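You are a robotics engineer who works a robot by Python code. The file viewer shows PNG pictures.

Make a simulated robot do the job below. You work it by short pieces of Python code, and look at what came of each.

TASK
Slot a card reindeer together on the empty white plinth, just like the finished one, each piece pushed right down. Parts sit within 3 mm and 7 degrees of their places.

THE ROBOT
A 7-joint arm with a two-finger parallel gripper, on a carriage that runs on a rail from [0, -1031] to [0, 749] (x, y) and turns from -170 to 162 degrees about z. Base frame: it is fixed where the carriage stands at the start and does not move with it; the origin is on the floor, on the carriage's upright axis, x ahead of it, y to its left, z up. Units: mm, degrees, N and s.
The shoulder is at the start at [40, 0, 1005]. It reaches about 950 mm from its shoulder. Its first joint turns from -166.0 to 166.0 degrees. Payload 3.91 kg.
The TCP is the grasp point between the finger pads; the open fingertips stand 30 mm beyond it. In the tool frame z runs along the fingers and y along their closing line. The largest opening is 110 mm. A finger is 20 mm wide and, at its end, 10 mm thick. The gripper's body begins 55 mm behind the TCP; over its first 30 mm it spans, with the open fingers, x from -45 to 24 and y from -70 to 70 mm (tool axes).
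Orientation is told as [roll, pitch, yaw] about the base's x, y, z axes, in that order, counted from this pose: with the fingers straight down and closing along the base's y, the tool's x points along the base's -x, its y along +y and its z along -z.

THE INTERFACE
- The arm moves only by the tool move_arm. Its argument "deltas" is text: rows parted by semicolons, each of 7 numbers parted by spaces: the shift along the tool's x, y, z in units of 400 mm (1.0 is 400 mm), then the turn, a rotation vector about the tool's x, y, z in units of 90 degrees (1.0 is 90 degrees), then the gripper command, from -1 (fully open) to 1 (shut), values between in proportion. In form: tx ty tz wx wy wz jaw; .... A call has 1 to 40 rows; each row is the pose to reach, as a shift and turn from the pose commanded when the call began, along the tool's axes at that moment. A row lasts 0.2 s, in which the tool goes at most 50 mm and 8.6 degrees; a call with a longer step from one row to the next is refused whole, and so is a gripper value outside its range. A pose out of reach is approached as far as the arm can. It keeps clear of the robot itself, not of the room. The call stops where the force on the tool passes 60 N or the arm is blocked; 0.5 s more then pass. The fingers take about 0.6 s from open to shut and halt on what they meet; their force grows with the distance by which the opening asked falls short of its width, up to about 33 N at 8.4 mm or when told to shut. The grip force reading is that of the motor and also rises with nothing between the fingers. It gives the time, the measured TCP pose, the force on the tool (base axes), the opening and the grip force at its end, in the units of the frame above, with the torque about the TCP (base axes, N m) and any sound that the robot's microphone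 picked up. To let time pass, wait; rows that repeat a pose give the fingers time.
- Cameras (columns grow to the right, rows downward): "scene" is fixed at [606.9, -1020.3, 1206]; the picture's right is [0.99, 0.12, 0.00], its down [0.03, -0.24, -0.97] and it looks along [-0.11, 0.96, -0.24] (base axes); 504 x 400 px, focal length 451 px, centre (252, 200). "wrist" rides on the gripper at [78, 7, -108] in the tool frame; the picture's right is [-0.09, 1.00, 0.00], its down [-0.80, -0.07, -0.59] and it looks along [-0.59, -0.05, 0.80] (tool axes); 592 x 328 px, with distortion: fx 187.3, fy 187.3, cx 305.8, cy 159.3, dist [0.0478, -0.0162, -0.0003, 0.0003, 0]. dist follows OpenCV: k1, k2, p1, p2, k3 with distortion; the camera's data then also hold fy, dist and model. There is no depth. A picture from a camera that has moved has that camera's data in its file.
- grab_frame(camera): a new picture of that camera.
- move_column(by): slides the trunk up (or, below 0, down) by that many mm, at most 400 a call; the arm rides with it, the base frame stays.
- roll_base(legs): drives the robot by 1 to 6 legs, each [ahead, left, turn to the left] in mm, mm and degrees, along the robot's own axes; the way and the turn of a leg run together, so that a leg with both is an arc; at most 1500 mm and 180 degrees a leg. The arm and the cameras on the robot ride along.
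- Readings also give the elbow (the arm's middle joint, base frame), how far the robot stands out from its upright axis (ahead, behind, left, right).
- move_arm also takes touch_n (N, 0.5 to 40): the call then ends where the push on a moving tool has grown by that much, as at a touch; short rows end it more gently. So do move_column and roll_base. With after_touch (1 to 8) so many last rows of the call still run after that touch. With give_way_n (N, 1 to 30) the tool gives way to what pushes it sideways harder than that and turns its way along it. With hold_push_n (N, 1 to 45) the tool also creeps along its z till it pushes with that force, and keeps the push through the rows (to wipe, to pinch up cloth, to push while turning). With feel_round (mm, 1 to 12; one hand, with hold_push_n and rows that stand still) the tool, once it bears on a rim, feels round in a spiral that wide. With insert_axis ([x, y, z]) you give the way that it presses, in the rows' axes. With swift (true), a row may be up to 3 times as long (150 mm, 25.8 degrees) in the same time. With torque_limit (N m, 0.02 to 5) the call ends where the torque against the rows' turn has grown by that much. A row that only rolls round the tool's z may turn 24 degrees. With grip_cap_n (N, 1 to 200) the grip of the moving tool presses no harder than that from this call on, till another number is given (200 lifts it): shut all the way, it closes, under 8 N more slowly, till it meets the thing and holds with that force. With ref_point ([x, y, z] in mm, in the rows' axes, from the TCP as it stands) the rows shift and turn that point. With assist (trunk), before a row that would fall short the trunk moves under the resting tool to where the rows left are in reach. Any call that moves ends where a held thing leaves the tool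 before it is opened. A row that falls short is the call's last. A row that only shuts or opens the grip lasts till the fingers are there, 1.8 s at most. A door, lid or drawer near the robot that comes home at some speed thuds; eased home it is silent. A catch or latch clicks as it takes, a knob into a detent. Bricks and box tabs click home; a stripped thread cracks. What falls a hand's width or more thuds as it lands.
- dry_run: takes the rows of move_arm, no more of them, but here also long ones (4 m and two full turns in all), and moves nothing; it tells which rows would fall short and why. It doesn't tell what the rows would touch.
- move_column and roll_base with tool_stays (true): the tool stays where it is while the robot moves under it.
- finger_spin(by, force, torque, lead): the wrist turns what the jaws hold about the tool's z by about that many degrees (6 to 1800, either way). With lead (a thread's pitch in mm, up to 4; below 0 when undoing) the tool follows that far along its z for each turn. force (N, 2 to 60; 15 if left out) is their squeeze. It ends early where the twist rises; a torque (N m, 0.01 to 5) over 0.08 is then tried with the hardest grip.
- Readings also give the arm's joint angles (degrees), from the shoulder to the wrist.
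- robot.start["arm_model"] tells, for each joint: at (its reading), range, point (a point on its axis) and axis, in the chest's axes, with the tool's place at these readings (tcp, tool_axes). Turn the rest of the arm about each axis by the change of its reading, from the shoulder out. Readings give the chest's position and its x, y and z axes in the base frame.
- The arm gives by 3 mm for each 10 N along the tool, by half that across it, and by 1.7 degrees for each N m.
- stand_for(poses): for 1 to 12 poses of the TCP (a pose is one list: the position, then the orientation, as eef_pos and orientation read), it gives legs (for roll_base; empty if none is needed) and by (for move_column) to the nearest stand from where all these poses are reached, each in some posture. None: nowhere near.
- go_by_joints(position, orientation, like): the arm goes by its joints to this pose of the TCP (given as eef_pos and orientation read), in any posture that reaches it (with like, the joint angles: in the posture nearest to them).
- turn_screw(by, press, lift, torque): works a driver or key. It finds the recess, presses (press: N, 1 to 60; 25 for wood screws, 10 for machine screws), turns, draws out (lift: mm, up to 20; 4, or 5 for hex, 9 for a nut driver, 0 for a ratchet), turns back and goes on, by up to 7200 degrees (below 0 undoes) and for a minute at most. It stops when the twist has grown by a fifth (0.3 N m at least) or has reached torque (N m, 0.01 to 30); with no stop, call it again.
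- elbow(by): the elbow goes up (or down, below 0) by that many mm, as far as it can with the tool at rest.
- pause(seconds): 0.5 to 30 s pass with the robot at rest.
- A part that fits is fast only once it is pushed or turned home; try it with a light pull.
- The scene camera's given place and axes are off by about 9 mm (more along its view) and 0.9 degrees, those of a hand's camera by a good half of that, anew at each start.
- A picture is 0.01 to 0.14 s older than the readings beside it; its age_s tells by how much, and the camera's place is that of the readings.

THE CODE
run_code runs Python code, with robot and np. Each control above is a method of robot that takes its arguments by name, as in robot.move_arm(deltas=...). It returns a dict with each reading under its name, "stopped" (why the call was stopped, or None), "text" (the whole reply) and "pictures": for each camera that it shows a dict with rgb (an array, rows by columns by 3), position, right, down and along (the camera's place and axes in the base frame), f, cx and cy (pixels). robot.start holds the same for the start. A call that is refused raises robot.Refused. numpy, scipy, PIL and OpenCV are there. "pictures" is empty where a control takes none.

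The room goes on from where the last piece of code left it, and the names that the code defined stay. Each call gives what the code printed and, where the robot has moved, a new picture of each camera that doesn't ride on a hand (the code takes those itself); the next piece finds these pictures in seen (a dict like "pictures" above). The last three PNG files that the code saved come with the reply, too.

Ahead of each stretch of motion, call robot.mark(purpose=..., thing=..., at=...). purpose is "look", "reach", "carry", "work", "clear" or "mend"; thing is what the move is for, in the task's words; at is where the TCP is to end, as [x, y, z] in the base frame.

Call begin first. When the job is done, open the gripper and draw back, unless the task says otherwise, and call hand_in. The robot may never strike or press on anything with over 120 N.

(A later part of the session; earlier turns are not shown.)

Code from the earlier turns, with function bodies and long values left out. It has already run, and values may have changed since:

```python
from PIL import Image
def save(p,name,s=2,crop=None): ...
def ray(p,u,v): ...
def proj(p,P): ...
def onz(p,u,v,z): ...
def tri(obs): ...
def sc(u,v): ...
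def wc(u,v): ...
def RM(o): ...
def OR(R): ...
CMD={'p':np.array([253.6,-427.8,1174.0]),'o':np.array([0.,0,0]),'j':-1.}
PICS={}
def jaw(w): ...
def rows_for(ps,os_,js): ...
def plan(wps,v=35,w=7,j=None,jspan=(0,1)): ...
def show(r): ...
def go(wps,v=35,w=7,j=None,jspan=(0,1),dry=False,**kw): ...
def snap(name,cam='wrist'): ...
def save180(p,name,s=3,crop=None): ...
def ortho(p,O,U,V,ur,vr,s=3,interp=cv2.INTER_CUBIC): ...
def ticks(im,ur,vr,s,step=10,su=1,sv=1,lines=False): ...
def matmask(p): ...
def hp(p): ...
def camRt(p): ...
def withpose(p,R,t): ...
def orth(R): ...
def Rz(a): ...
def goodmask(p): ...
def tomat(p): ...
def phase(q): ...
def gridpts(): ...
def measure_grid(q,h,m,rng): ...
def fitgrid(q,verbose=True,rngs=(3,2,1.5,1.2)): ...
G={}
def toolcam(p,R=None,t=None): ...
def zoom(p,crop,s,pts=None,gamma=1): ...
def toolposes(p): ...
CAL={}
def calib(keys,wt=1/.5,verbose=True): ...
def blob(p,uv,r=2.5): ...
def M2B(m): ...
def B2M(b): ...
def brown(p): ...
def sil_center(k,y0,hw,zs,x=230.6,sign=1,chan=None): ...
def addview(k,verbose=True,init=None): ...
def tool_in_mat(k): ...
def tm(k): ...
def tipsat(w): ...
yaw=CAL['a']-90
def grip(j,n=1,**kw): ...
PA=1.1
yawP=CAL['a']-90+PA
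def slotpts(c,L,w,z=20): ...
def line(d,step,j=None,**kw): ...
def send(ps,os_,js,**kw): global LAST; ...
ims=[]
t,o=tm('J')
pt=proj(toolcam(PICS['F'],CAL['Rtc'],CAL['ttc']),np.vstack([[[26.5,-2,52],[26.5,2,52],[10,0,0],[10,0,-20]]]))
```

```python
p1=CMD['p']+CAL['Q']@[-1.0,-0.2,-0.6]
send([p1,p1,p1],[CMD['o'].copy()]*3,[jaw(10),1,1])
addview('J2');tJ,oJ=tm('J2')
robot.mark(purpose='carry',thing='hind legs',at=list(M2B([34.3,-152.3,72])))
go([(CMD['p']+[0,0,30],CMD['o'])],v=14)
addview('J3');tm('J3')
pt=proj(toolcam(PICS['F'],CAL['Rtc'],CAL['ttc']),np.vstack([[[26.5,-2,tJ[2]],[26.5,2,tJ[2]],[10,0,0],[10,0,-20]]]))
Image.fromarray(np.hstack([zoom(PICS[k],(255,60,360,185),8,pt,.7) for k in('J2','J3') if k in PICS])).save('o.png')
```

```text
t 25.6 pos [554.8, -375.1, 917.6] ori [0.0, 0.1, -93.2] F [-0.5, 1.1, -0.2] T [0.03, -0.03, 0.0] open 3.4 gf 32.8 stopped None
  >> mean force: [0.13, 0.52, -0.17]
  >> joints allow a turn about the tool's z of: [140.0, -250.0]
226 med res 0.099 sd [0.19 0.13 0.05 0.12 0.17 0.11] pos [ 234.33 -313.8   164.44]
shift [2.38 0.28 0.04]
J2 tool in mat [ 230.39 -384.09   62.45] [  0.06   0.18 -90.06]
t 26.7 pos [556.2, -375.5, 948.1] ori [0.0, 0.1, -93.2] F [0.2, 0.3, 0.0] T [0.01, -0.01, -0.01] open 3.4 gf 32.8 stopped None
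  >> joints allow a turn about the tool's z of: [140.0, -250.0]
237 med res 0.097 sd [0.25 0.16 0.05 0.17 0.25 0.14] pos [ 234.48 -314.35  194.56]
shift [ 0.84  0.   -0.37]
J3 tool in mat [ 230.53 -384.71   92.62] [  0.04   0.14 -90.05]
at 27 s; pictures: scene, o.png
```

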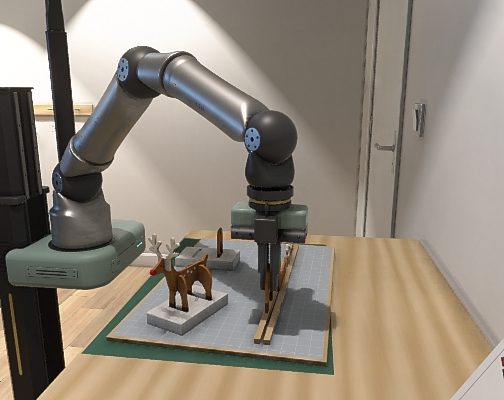

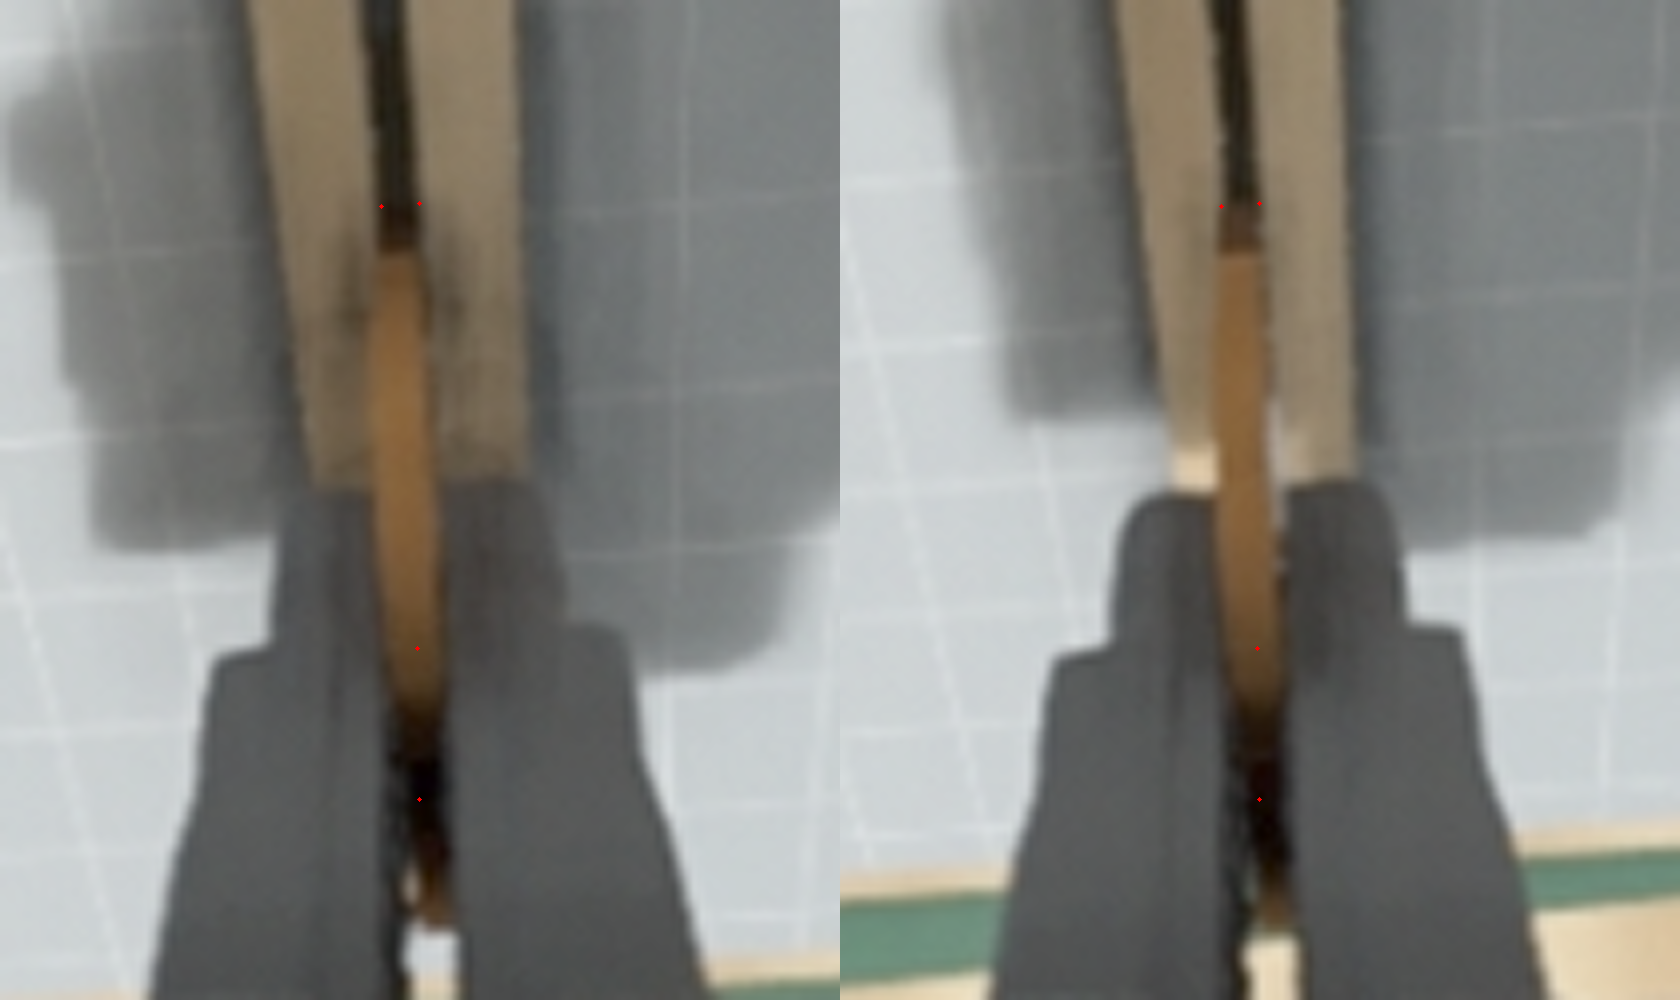

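```python
go([(M2B([192,-340,112]),[0,0,yaw]),(M2B([105,-238,122]),[0,0,yaw+.6]),(M2B([42,-168,108]),[0,0,yawP]),(M2B([34.2,-152.3,86.5]),[0,0,yawP])],v=32)
addview('K');tK,oK=tm('K')
pt=np.vstack([proj(G['K'],slotpts([86.3,-151.3],39.3,6.7)),proj(G['K'],slotpts([34.3,-152.3],55,6.7))])
Image.fromarray(zoom(PICS['K'],(255,60,400,185),8,pt,1)).save('o.png')
t,R=tool_in_mat('K');print('feet',t+R@[26.3,-.1,62.4],t+R@[-26.5,-.1,62.4],'slot ends',slotpts([34.3,-152.3],55,0))
```

```text
t 29.7 pos [374.5, -131.6, 943.5] ori [0.1, 0.0, -92.0] F [0.6, -0.4, 0.3] T [0.02, -0.02, -0.01] open 3.4 gf 33.6 stopped None
  >> joints allow a turn about the tool's z of: [100.0, -240.0]
301 med res 0.099 sd [0.13 0.13 0.06 0.12 0.14 0.15] pos [ 38.59 -81.92 189.38]
shift [ 1.18 -1.1  -0.03]
K tool in mat [  35.72 -152.54   87.58] [ -0.06   0.03 -89.02]
feet [  35.1  -126.22   25.2 ] [  36.01 -179.01   25.17] slot ends [[  34.83 -179.79   20.  ]
 [  33.77 -124.81   20.  ]
 [  34.83 -179.79   20.  ]
 [  33.77 -124.81   20.  ]]
at 30 s; pictures: scene, o.png
```

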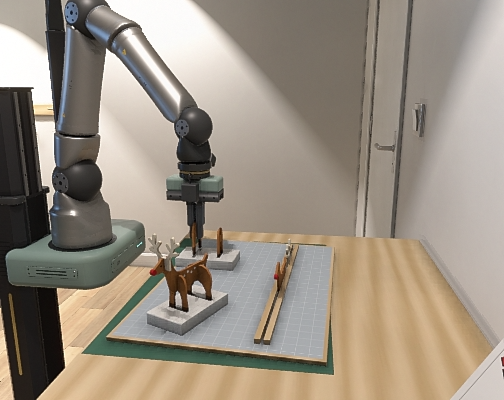

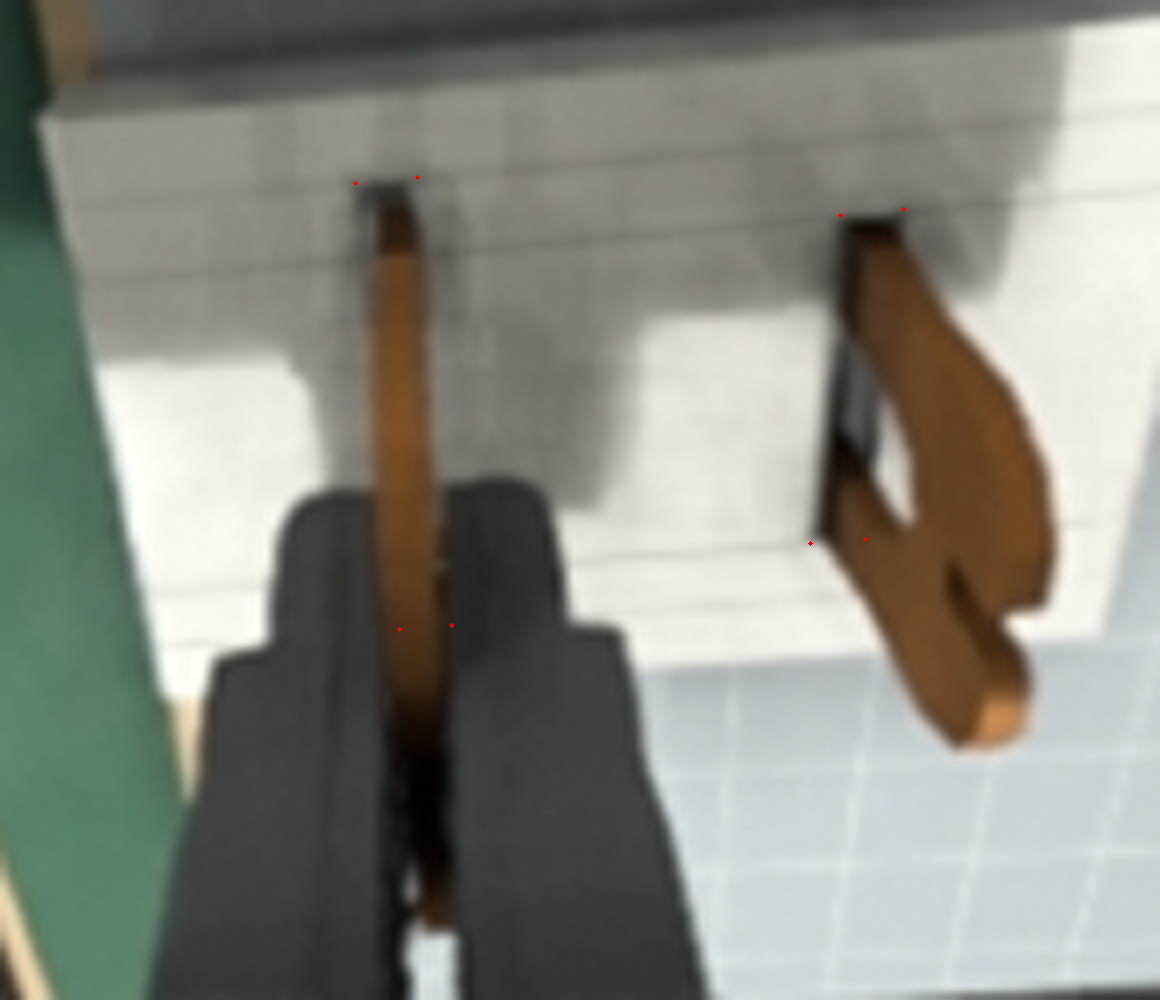

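```python
robot.mark(purpose='work',thing='hind legs: press into the plinth slot',at=list(M2B([34.3,-152.3,72.4])))
def insert(corr,depth,first=3,step=2.0,**kw):
    p0=CMD['p'].copy();c=CAL['Q']@np.r_[corr,0]
    n=int(np.ceil((depth-first)/step));zs=np.r_[first/2,np.linspace(first,depth,n+1)]
    ps=[p0+c*min(1,(z/first)*1.4)+[0,0,-z] for z in zs]
    r=send(ps,[CMD['o'].copy()]*len(ps),[CMD['j']]*len(ps),**kw)
    if r['stopped']: CMD['p']=np.r_[(p0+c)[:2],r['eef_pos'][2]]
    return r
insert([-1.25,0.4],19.5,touch_n=15)
addview('K2');tm('K2')
Image.fromarray(zoom(PICS['K2'],(255,60,400,185),8,None,1)).save('o.png')
```

```text
t 32.1 pos [374.5, -132.5, 927.2] ori [-0.1, 0.1, -92.3] F [-0.1, 0.1, 12.2] T [0.06, 0.0, -0.02] open 3.4 gf 32.5 stopped None
  >> joints allow a turn about the tool's z of: [110.0, -250.0]
269 med res 0.098 sd [0.14 0.13 0.06 0.11 0.14 0.14] pos [ 37.   -81.99 174.21]
shift [-0.34 -0.58  0.27]
K2 tool in mat [  34.18 -152.62   72.43] [  0.03   0.02 -89.11]
at 32 s; pictures: scene, o.png
```

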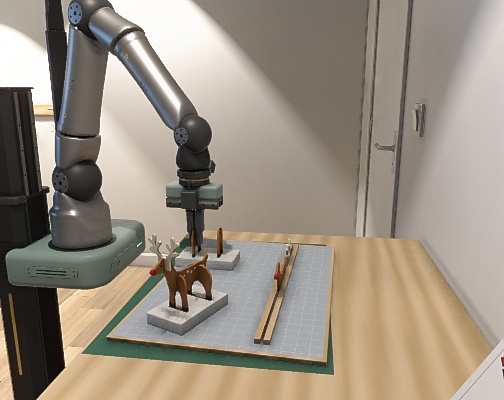

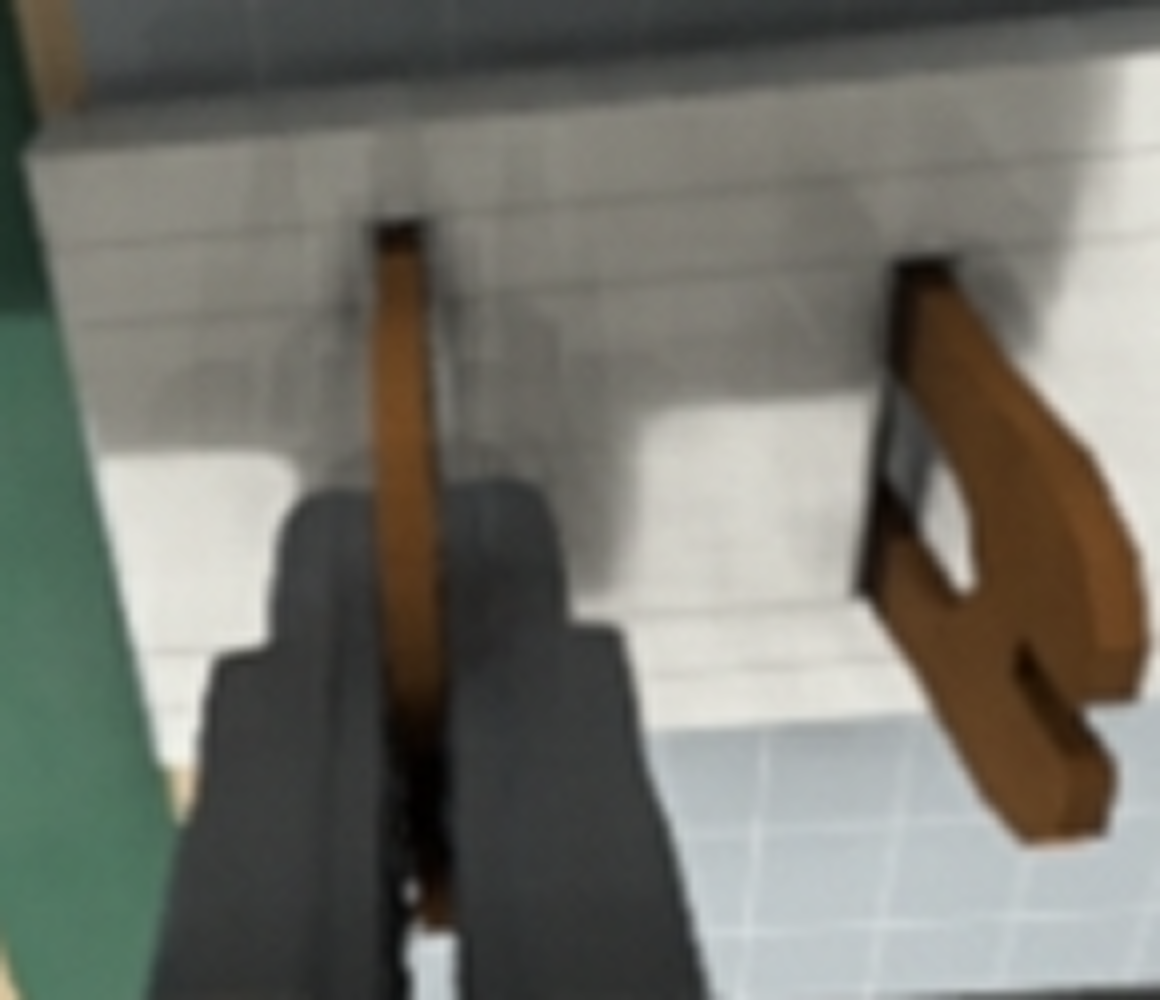

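```python
robot.mark(purpose='clear',thing='hind legs',at=list(M2B([45,-152.3,126])))
p1=CMD['p']+[0,0,3.3]
send([p1,p1,p1],[CMD['o'].copy()]*3,[1,jaw(20),jaw(20)])
addview('K3');tm('K3')
go([(M2B([34.0,-152.3,110]),[0,0,yawP]),(M2B([58,-160,128]),[0,0,yawP])],v=28,j=jaw(24),jspan=(.5,1))
addview('L');tm('L')
Image.fromarray(np.hstack([zoom(PICS[k],(225,50,400,185),5,None,1) for k in('K3','L')])).save('o.png')
```

```text
t 33.0 pos [373.5, -133.0, 925.6] ori [-0.1, 0.1, -92.3] F [-0.4, 0.4, 0.1] T [0.0, 0.04, 0.04] open 19.8 gf 0.1 stopped None
  >> mean force: [-0.25, 0.14, 0.38]
  >> joints allow a turn about the tool's z of: [110.0, -250.0]
258 med res 0.096 sd [0.14 0.13 0.06 0.12 0.13 0.14] pos [ 36.72 -81.83 172.4 ]
shift [ 1.03 -0.16  0.45]
K3 tool in mat [  33.89 -152.5    70.63] [  0.02  -0.   -89.1 ]
t 34.3 pos [396.3, -142.0, 984.4] ori [-0.1, 0.1, -92.3] F [0.5, -0.9, -0.4] T [-0.02, 0.0, -0.01] open 24.6 gf 0.1 stopped None
  >> joints allow a turn about the tool's z of: [100.0, -240.0]
362 med res 0.1 sd [0.16 0.14 0.06 0.17 0.2  0.17] pos [ 61.47 -89.79 231.12]
shift [1.23 0.07 0.32]
L tool in mat [  58.7  -160.29  129.25] [  0.01   0.09 -89.04]
at 34 s; pictures: scene, o.png
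```

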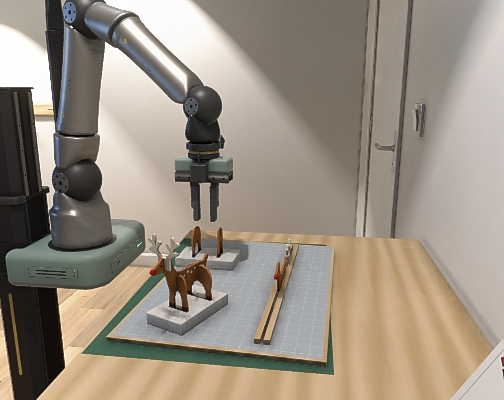

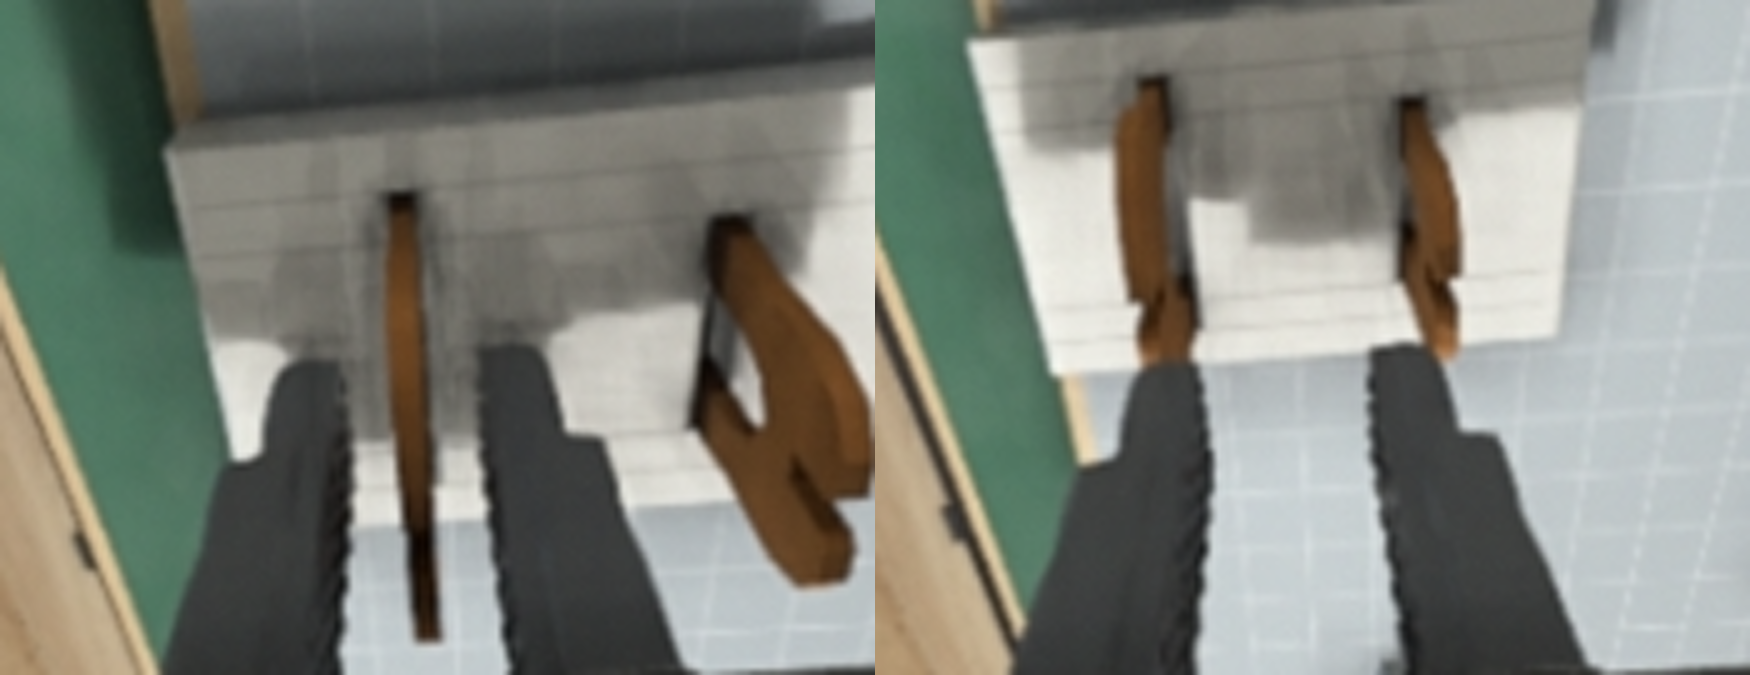

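```python
ims=[]
for k,ur in[('K3',(20,50)),('L',(20,50)),('H6',(72,102)),('K',(72,102)),('K3',(72,102)),('L',(72,102))]:
    vr=(-175,-125)
    ims.append(ticks(ortho(G[k],[0,0,76],[1,0,0],[0,1,0],ur,vr,10),ur,vr,10,5,1,1))
a=np.hstack(ims);ims=[]
for k in['K','K2','K3']:
    ur=(121.3,181.3);vr=(-85,-15)
    ims.append(ticks(ortho(G[k],[84.3-151.3*np.sin(np.radians(PA)),0,0],Rz(PA)@[0,-1,0],[0,0,-1],ur,vr,10)[:,:600],ur,vr,10,5,-1,-1))
Image.fromarray(np.vstack([a[:,:1800],np.hstack(ims)])).save('o.png')
ims=[]
for k in 'ABC':
    ur=(175,325);vr=(-70,0) if k=='B' else (-35,0)
    ims.append(ticks(ortho(G[k],[228.3,0,0],[0,-1,0],[0,0,-1],ur,vr,10),ur,vr,10,5,-1,-1))
Image.fromarray(np.vstack(ims)).save('o2.png')
```

```text
at 34 s; pictures: o.png, o2.png
```

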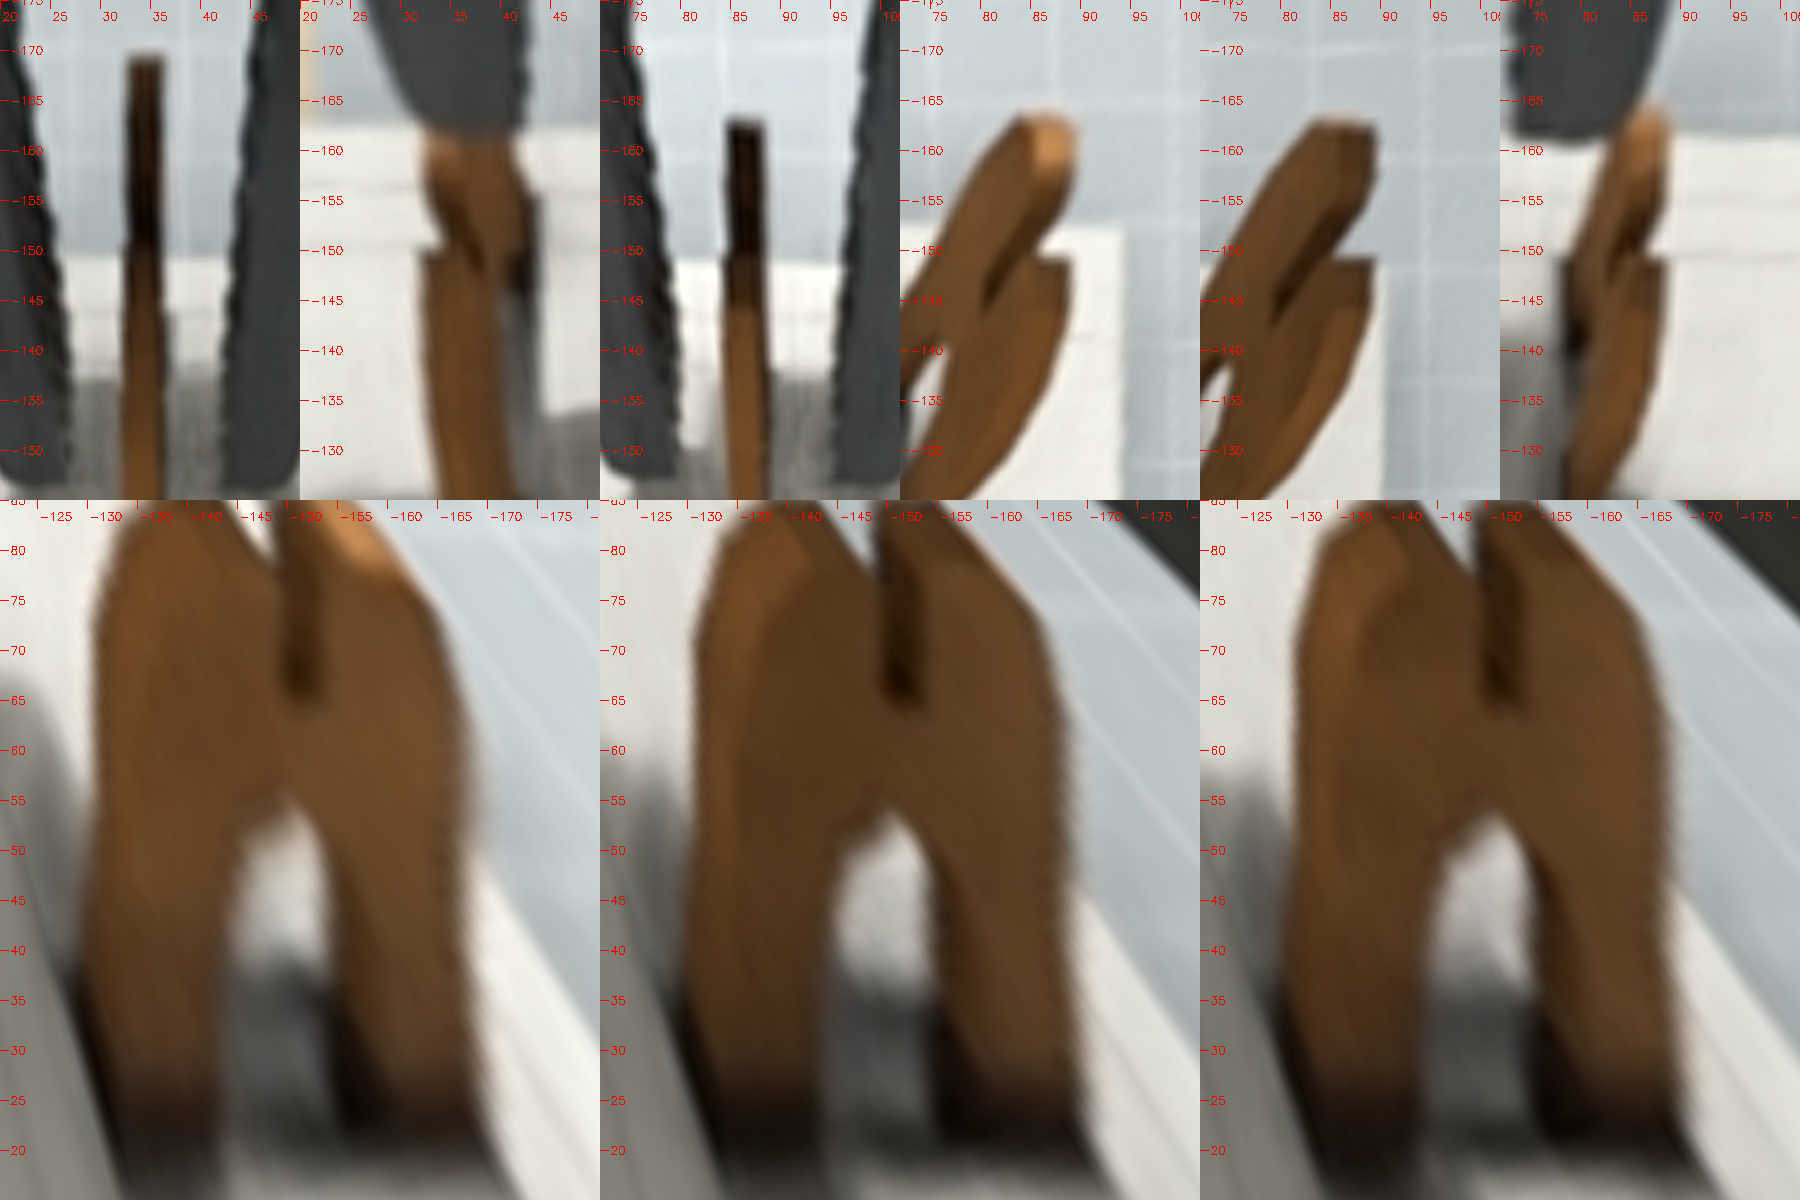

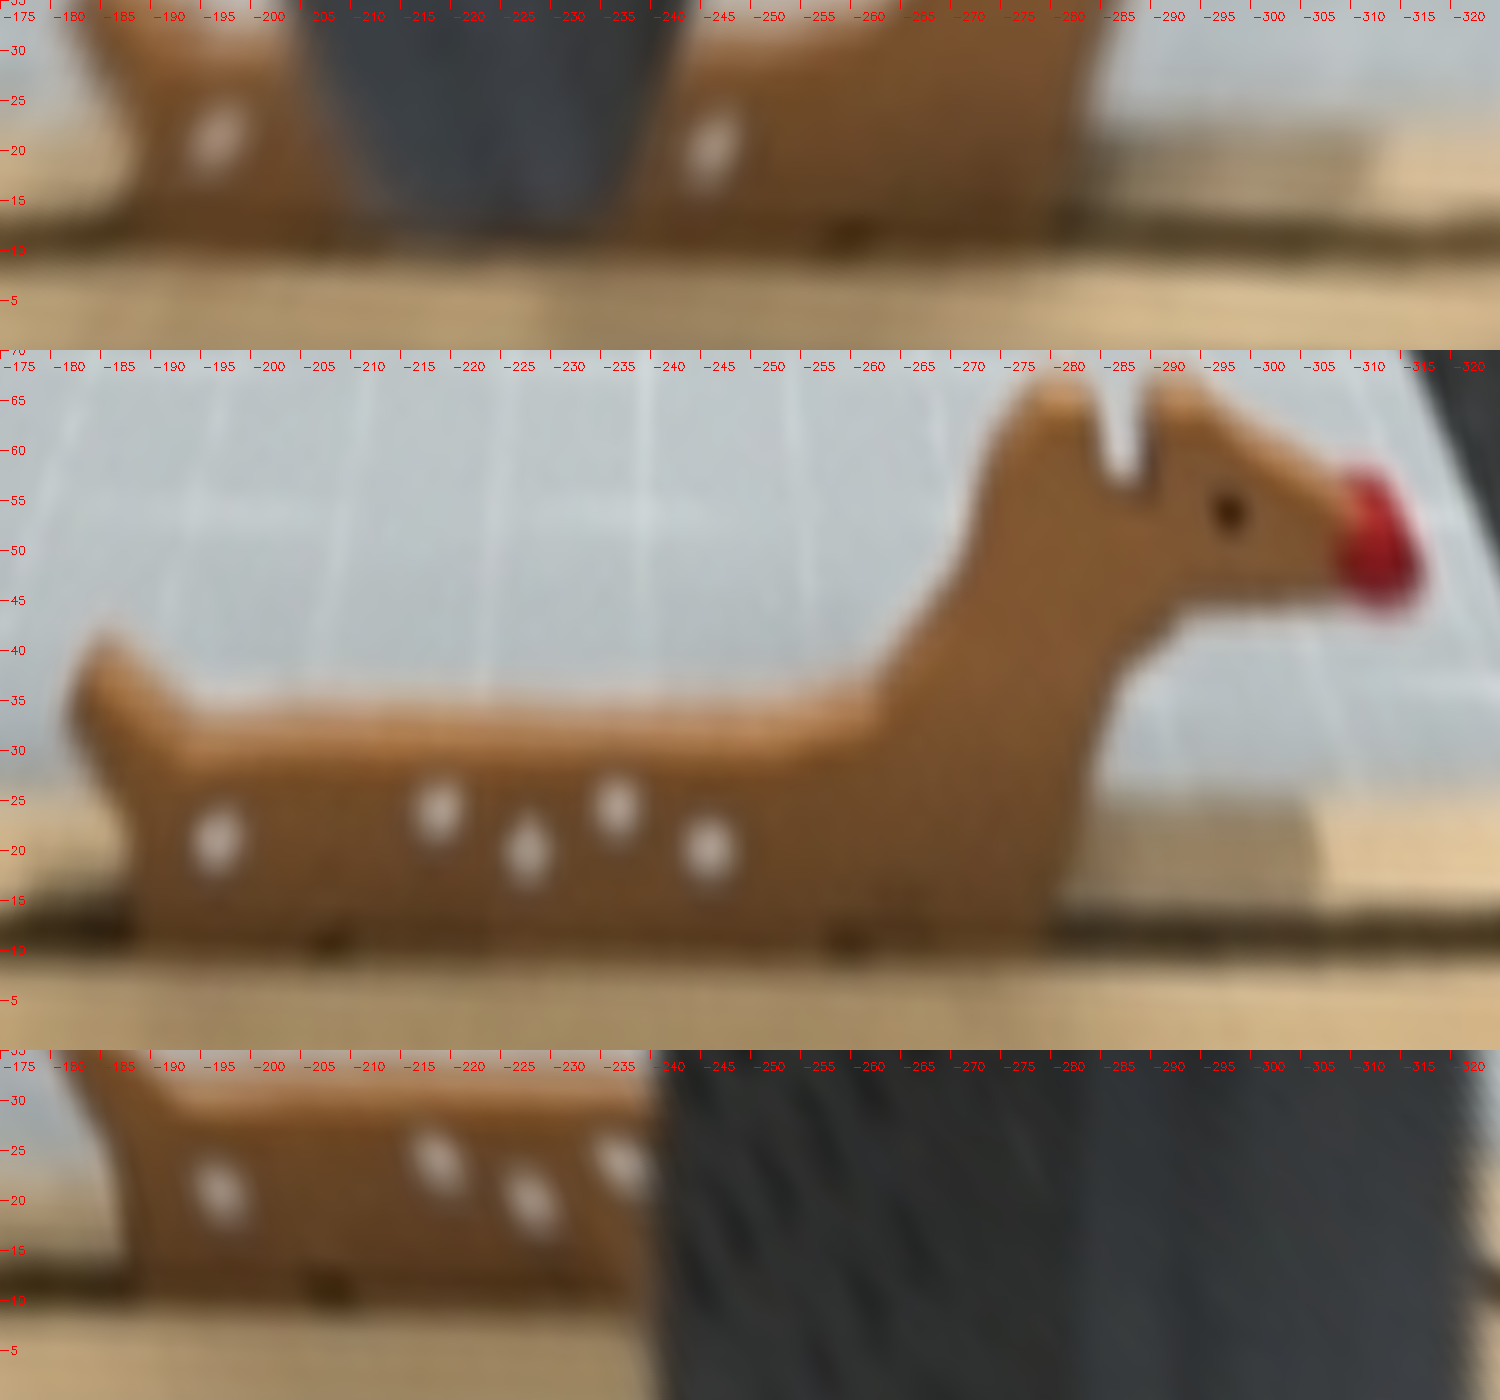

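```python
robot.mark(purpose='reach',thing='body',at=list(M2B([230.3,-234,44])))
go([(M2B([130,-192,124]),[0,0,yaw+.5]),(M2B([215,-229,102]),[0,0,yaw]),(M2B([229.7,-234.2,72]),[0,0,yaw])],v=32,j=jaw(20))
addview('M');t,o=tm('M')
Image.fromarray(zoom(PICS['M'],(245,20,365,185),6,None,1)).save('o.png')
```

```text
t 36.7 pos [565.3, -224.7, 928.7] ori [0.2, 0.1, -93.3] F [0.2, -0.6, -0.9] T [0.05, 0.03, 0.03] open 20.6 gf 0.1 stopped None
  >> joints allow a turn about the tool's z of: [140.0, -280.0]
398 med res 0.1 sd [0.17 0.1  0.05 0.1  0.16 0.11] pos [ 234.84 -162.93  174.69]
shift [ 1.08 -0.15 -0.89]
M tool in mat [ 231.23 -233.31   72.75] [  0.26   0.13 -90.08]
at 37 s; pictures: scene, o.png
```

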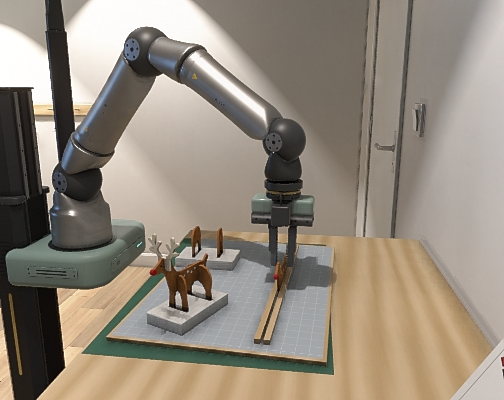

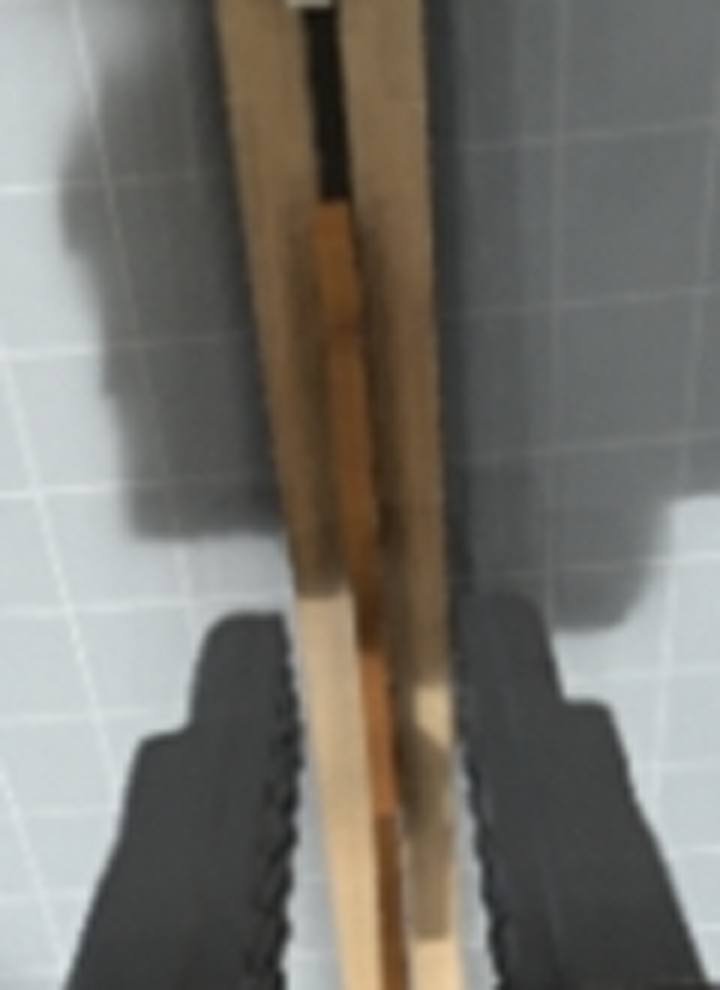

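```python
go([(CMD['p']+CAL['Q']@[-0.75,-0.4,-27],CMD['o']+[-.15,0,0])],v=16,j=jaw(12))
addview('M1');t,o=tm('M1')
if abs(t[0]-230.4)<1.5 and abs(LAST['contact_force'][2])<3:
    p1=CMD['p']+CAL['Q']@[230.4-t[0] if abs(230.4-t[0])>.35 else 0,0,0]
    send([p1]*3,[CMD['o'].copy()]*3,[jaw(8),1,1])
    addview('M2');tM,oM=tm('M2')
Image.fromarray(np.hstack([zoom(PICS[k],(245,20,365,185),6,None,.8) for k in('M1','M2') if k in PICS])).save('o.png')
```

```text
t 37.7 pos [564.5, -225.1, 902.2] ori [-0.4, 0.1, -93.3] F [-0.5, 1.0, 0.0] T [0.0, -0.01, 0.0] open 11.2 gf 0.0 stopped None
  >> joints allow a turn about the tool's z of: [140.0, -280.0]
389 med res 0.098 sd [0.13 0.08 0.05 0.07 0.11 0.08] pos [ 234.95 -162.97  148.82]
shift [ 0.68  0.28 -0.32]
M1 tool in mat [ 230.3  -233.49   47.02] [ -0.33   0.05 -90.07]
t 38.7 pos [564.7, -225.1, 902.3] ori [-0.3, 0.1, -93.3] F [0.6, -0.9, 0.1] T [0.01, 0.01, -0.01] open 3.0 gf 33.2 stopped None
  >> mean force: [-0.03, 0.08, 0.04]
  >> joints allow a turn about the tool's z of: [140.0, -280.0]
406 med res 0.099 sd [0.13 0.08 0.05 0.07 0.1  0.08] pos [ 235.03 -162.99  148.91]
shift [ 0.64  0.25 -0.27]
M2 tool in mat [ 230.43 -233.49   47.1 ] [ -0.29   0.06 -90.1 ]
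at 39 s; pictures: scene, o.png
```

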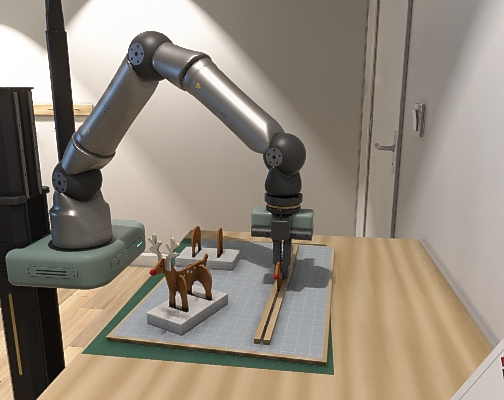

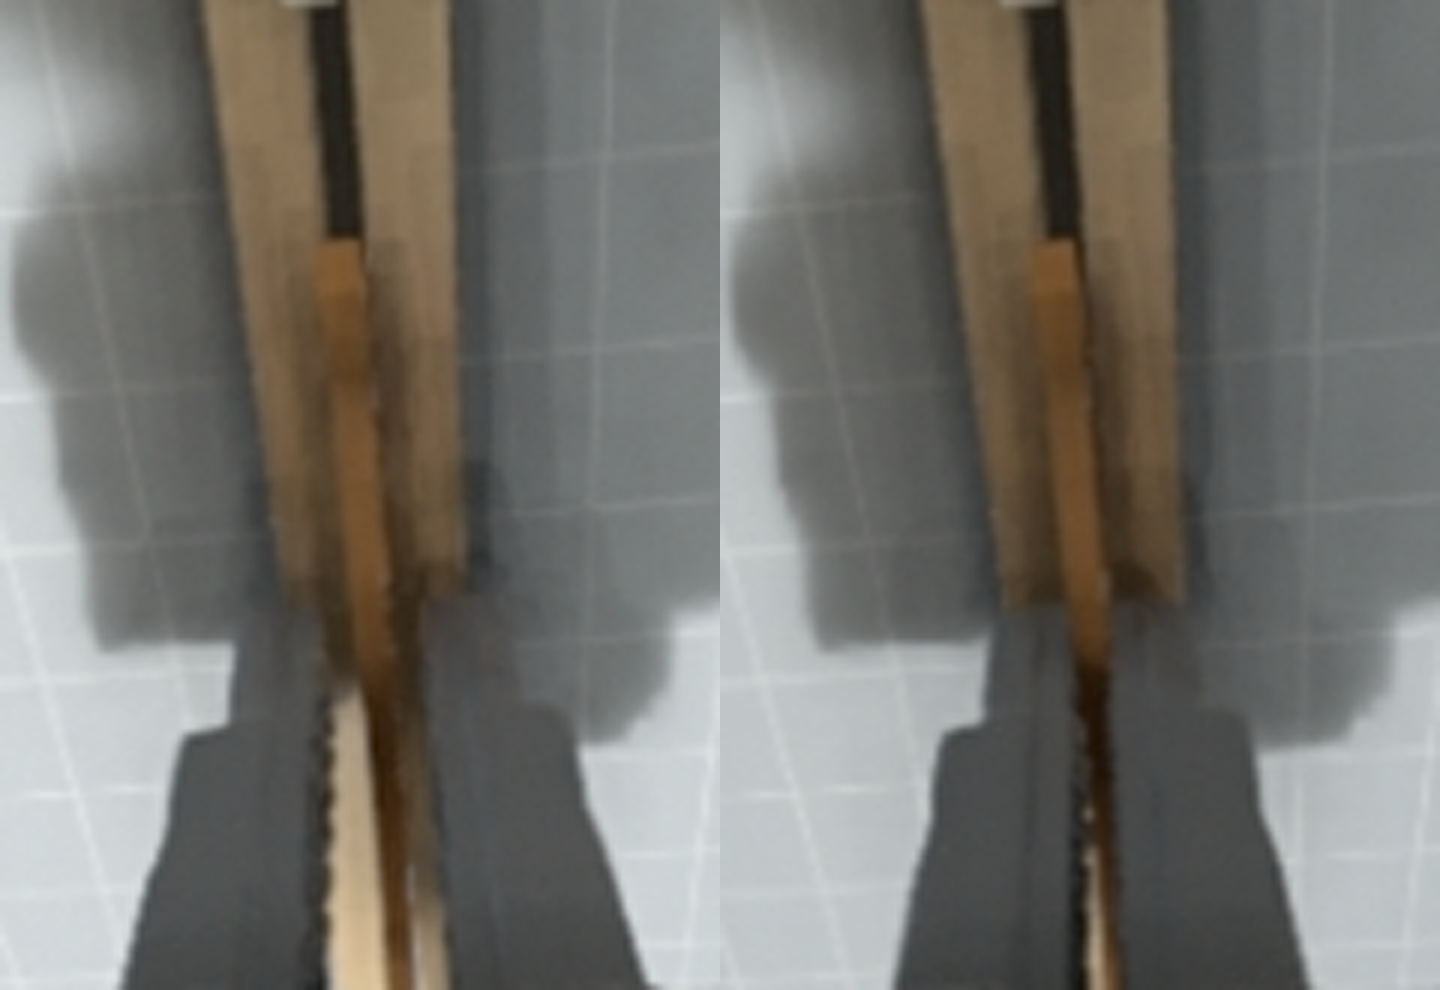

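```python
tB,RB=tool_in_mat('M2')
def body_pts(k):
    t,R=tool_in_mat(k);P=np.array([[230.3,-208.0,0],[230.3,-259.9,0],[230.3,-287.8,54]])
    return (R@RB.T@(P-tB).T).T+t
Rr=Rz(91.1);tT=np.array([60.35,-151.8,52])+Rr@(tB-[230.3,-233.95,0]);RT=Rr@RB
oT=OR(CAL['Q']@RT);print(tT,oT)
hov=tT+[-0.9,0,28.5]
robot.mark(purpose='carry',thing='body',at=list(M2B(tT)))
wps=[(CMD['p']+[0,0,22],CMD['o']),(M2B([222,-232,108]),CMD['o']+[0,0,6]),(M2B([150,-195,146]),[0,0,-42]),(M2B([72,-157,145]),oT+[0,0,-3]),(M2B(hov),oT)]
go(wps,v=28,dry=True)
```

```text
[  59.88 -151.68   99.1 ] [-0.31  0.12 -2.13]
19 every row is in reach
at 39 s; pictures: scene
```

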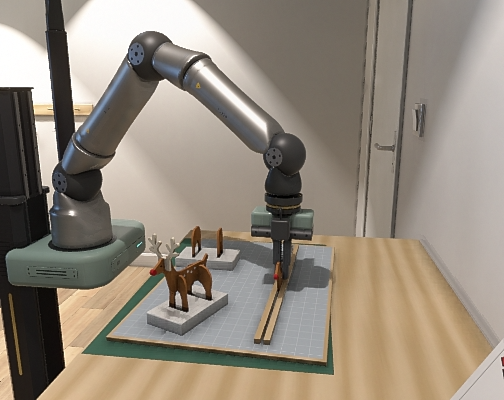

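```python
PB=(RB.T@(np.array([[230.3,-208.0,0],[230.3,-259.9,0],[230.3,-287.8,54]])-tB).T).T;print(PB);PB[:,1]=-0.1
def body_pts(k):
    t,R=tool_in_mat(k);return (R@PB.T).T+t
oT=np.array([0,0.1,CAL['a']+1.1]);hov=np.array([59.9-0.6,-151.7,99.1+28.5])
wps=[(CMD['p']+[0,0,22],CMD['o']),(M2B([222,-232,108]),CMD['o']+[0,0,6]),(M2B([150,-195,146]),[0,0,-42]),(M2B([72,-157,145]),oT+[0,0,-3]),(M2B(hov),oT)]
go(wps,v=28)
addview('N');tm('N');print(body_pts('N'))
pt=proj(G['N'],[[34.4,-152.3,77],[32.4,-154.7,77],[32.4,-149.9,77],[32.4,-154.7,64],[32.4,-149.9,64]])
Image.fromarray(np.hstack([zoom(PICS['M2'],(245,20,365,185),6,None,.8),zoom(PICS['N'],(245,20,365,185),6,pt,.8)])).save('o.png')
save(snap('SN','scene'),'s.png',8,(160,170,280,280))
```

```text
[[ 25.44   0.06  47.12]
 [-26.46   0.15  47.07]
 [-54.31  -0.07  -6.96]]
t 42.8 pos [400.1, -133.6, 985.0] ori [0.1, 0.3, -2.1] F [0.2, -0.2, -0.2] T [-0.02, 0.06, -0.01] open 3.0 gf 32.6 stopped None
  >> joints allow a turn about the tool's z of: [190.0, -160.0]
586 med res 0.101 sd [0.08 0.11 0.04 0.14 0.13 0.07] pos [ -10.51 -150.54  231.39]
shift [-0.32 -1.35  0.67]
N tool in mat [  59.57 -153.07  129.22] [0.13 0.33 1.  ]
[[  33.87 -153.51   82.24]
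 [  85.76 -152.61   82.  ]
 [ 113.91 -152.24  135.87]]
at 43 s; pictures: scene, o.png, s.png
```

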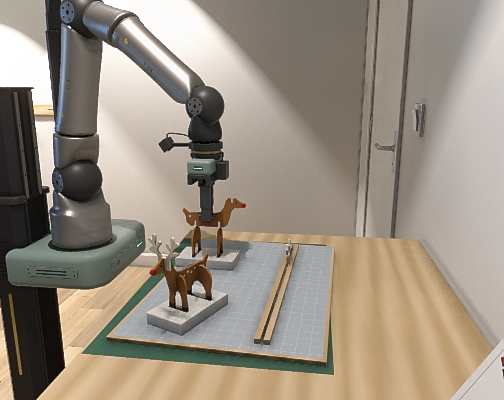

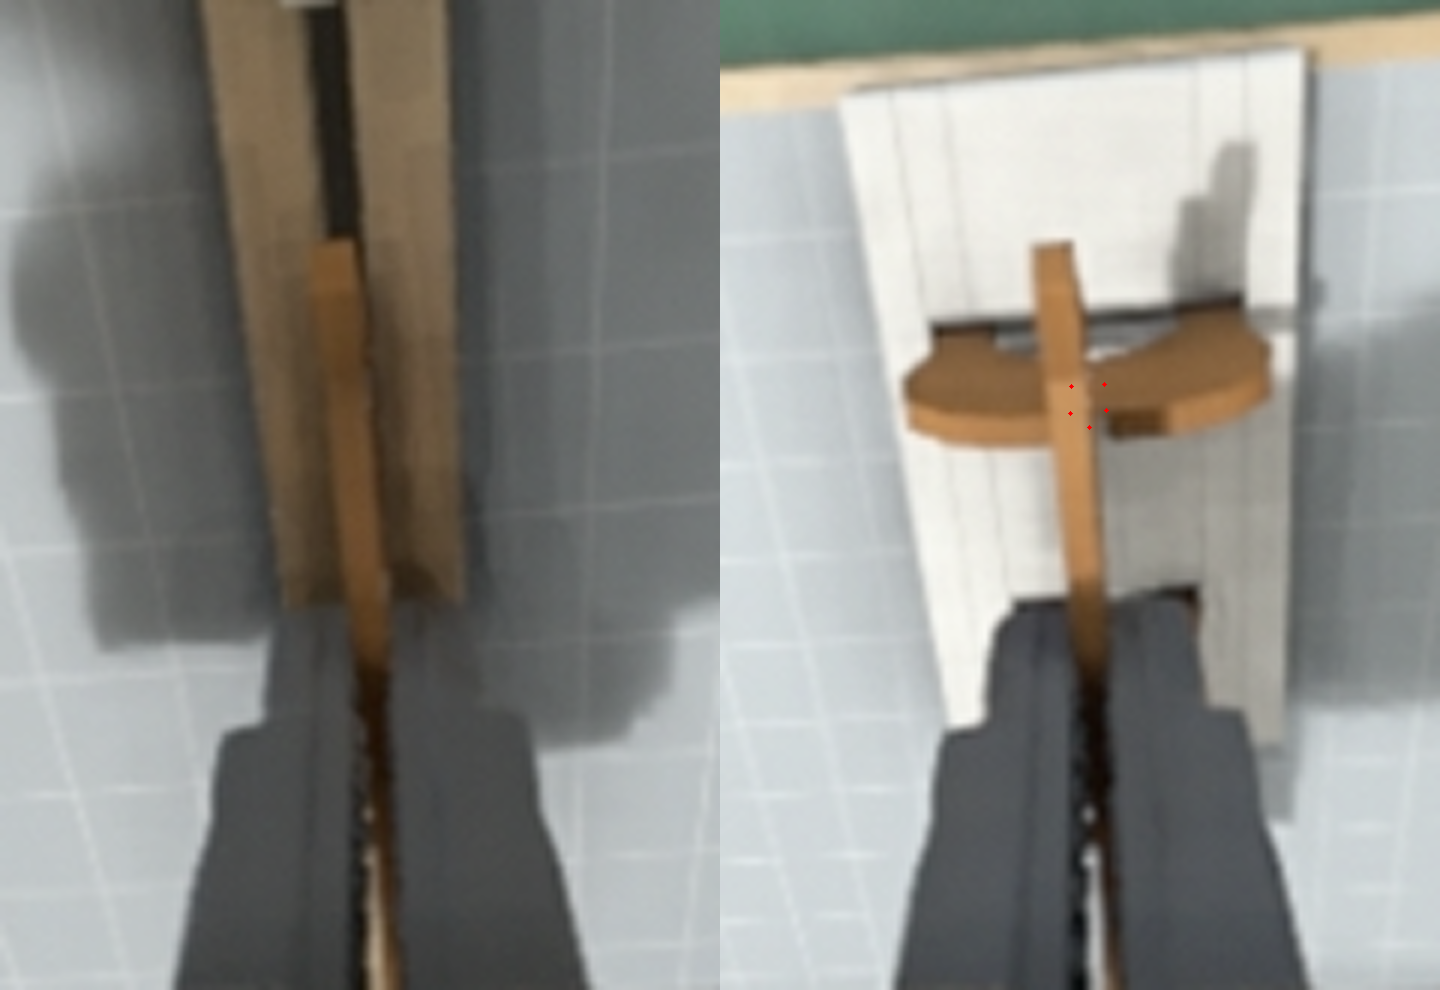

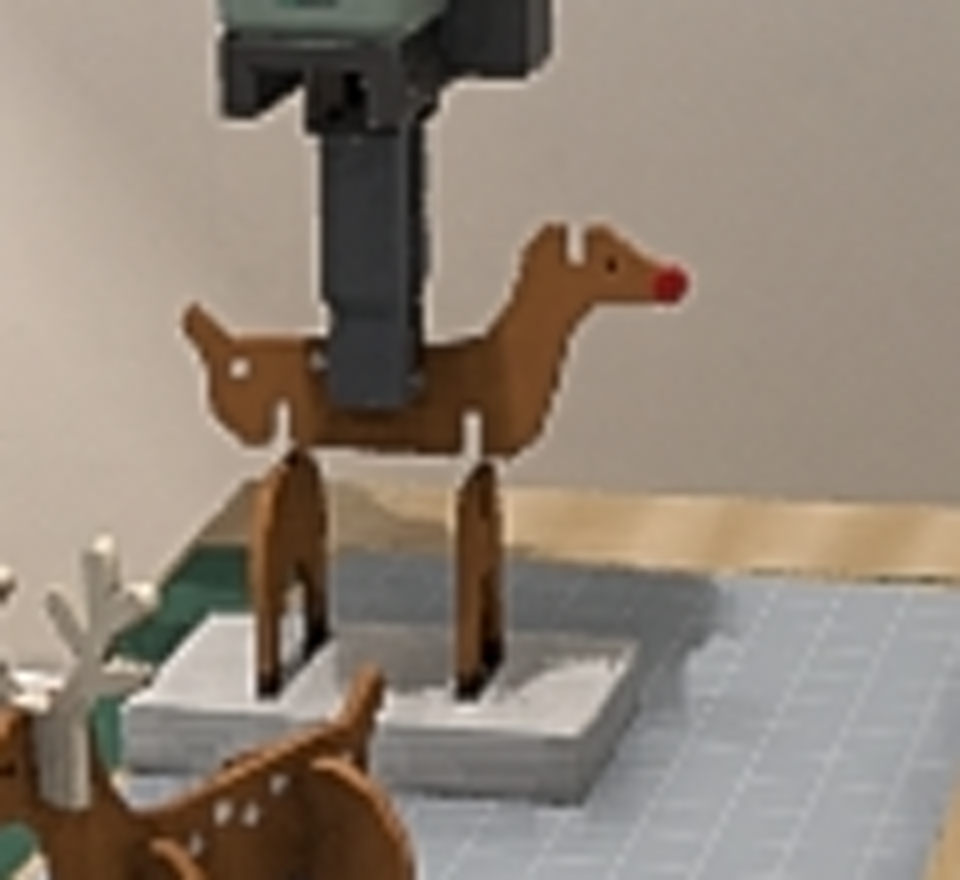

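```python
robot.mark(purpose='work',thing='body: press onto the legs',at=list(M2B(tT)))
insert([0.5,1.2],33.5,first=3.5,step=2.5,touch_n=10)
addview('N2');tm('N2');print(body_pts('N2'))
Image.fromarray(np.hstack([zoom(PICS[k],(245,20,365,185),6,None,.8) for k in('N','N2')])).save('o.png')
save(snap('SN2','scene'),'s.png',8,(160,170,280,280))
```

```text
t 46.5 pos [399.6, -132.7, 954.1] ori [-0.1, 0.0, -2.0] F [-0.1, -0.6, 0.1] T [0.01, -0.01, 0.0] open 3.0 gf 32.8 stopped stopped in row 14: the force on the tool changed by as much as was asked; the commanded pose now lies on the row's line, as far along as the tool got
  >> joints allow a turn about the tool's z of: [190.0, -160.0]
  >> stopped in row 14: the force on the tool changed by as much as was asked; the commanded pose now lies on the row's line, as far along as the tool got
564 med res 0.1 sd [0.07 0.11 0.04 0.11 0.1  0.06] pos [ -10.77 -149.2   201.04]
shift [ 0.09 -0.66  0.13]
N2 tool in mat [  59.73 -151.78   99.16] [-0.    0.1   1.13]
[[  34.22 -152.38   52.08]
 [  86.11 -151.36   52.04]
 [ 114.04 -150.81  106.03]]
at 46 s; pictures: scene, o.png, s.png
```

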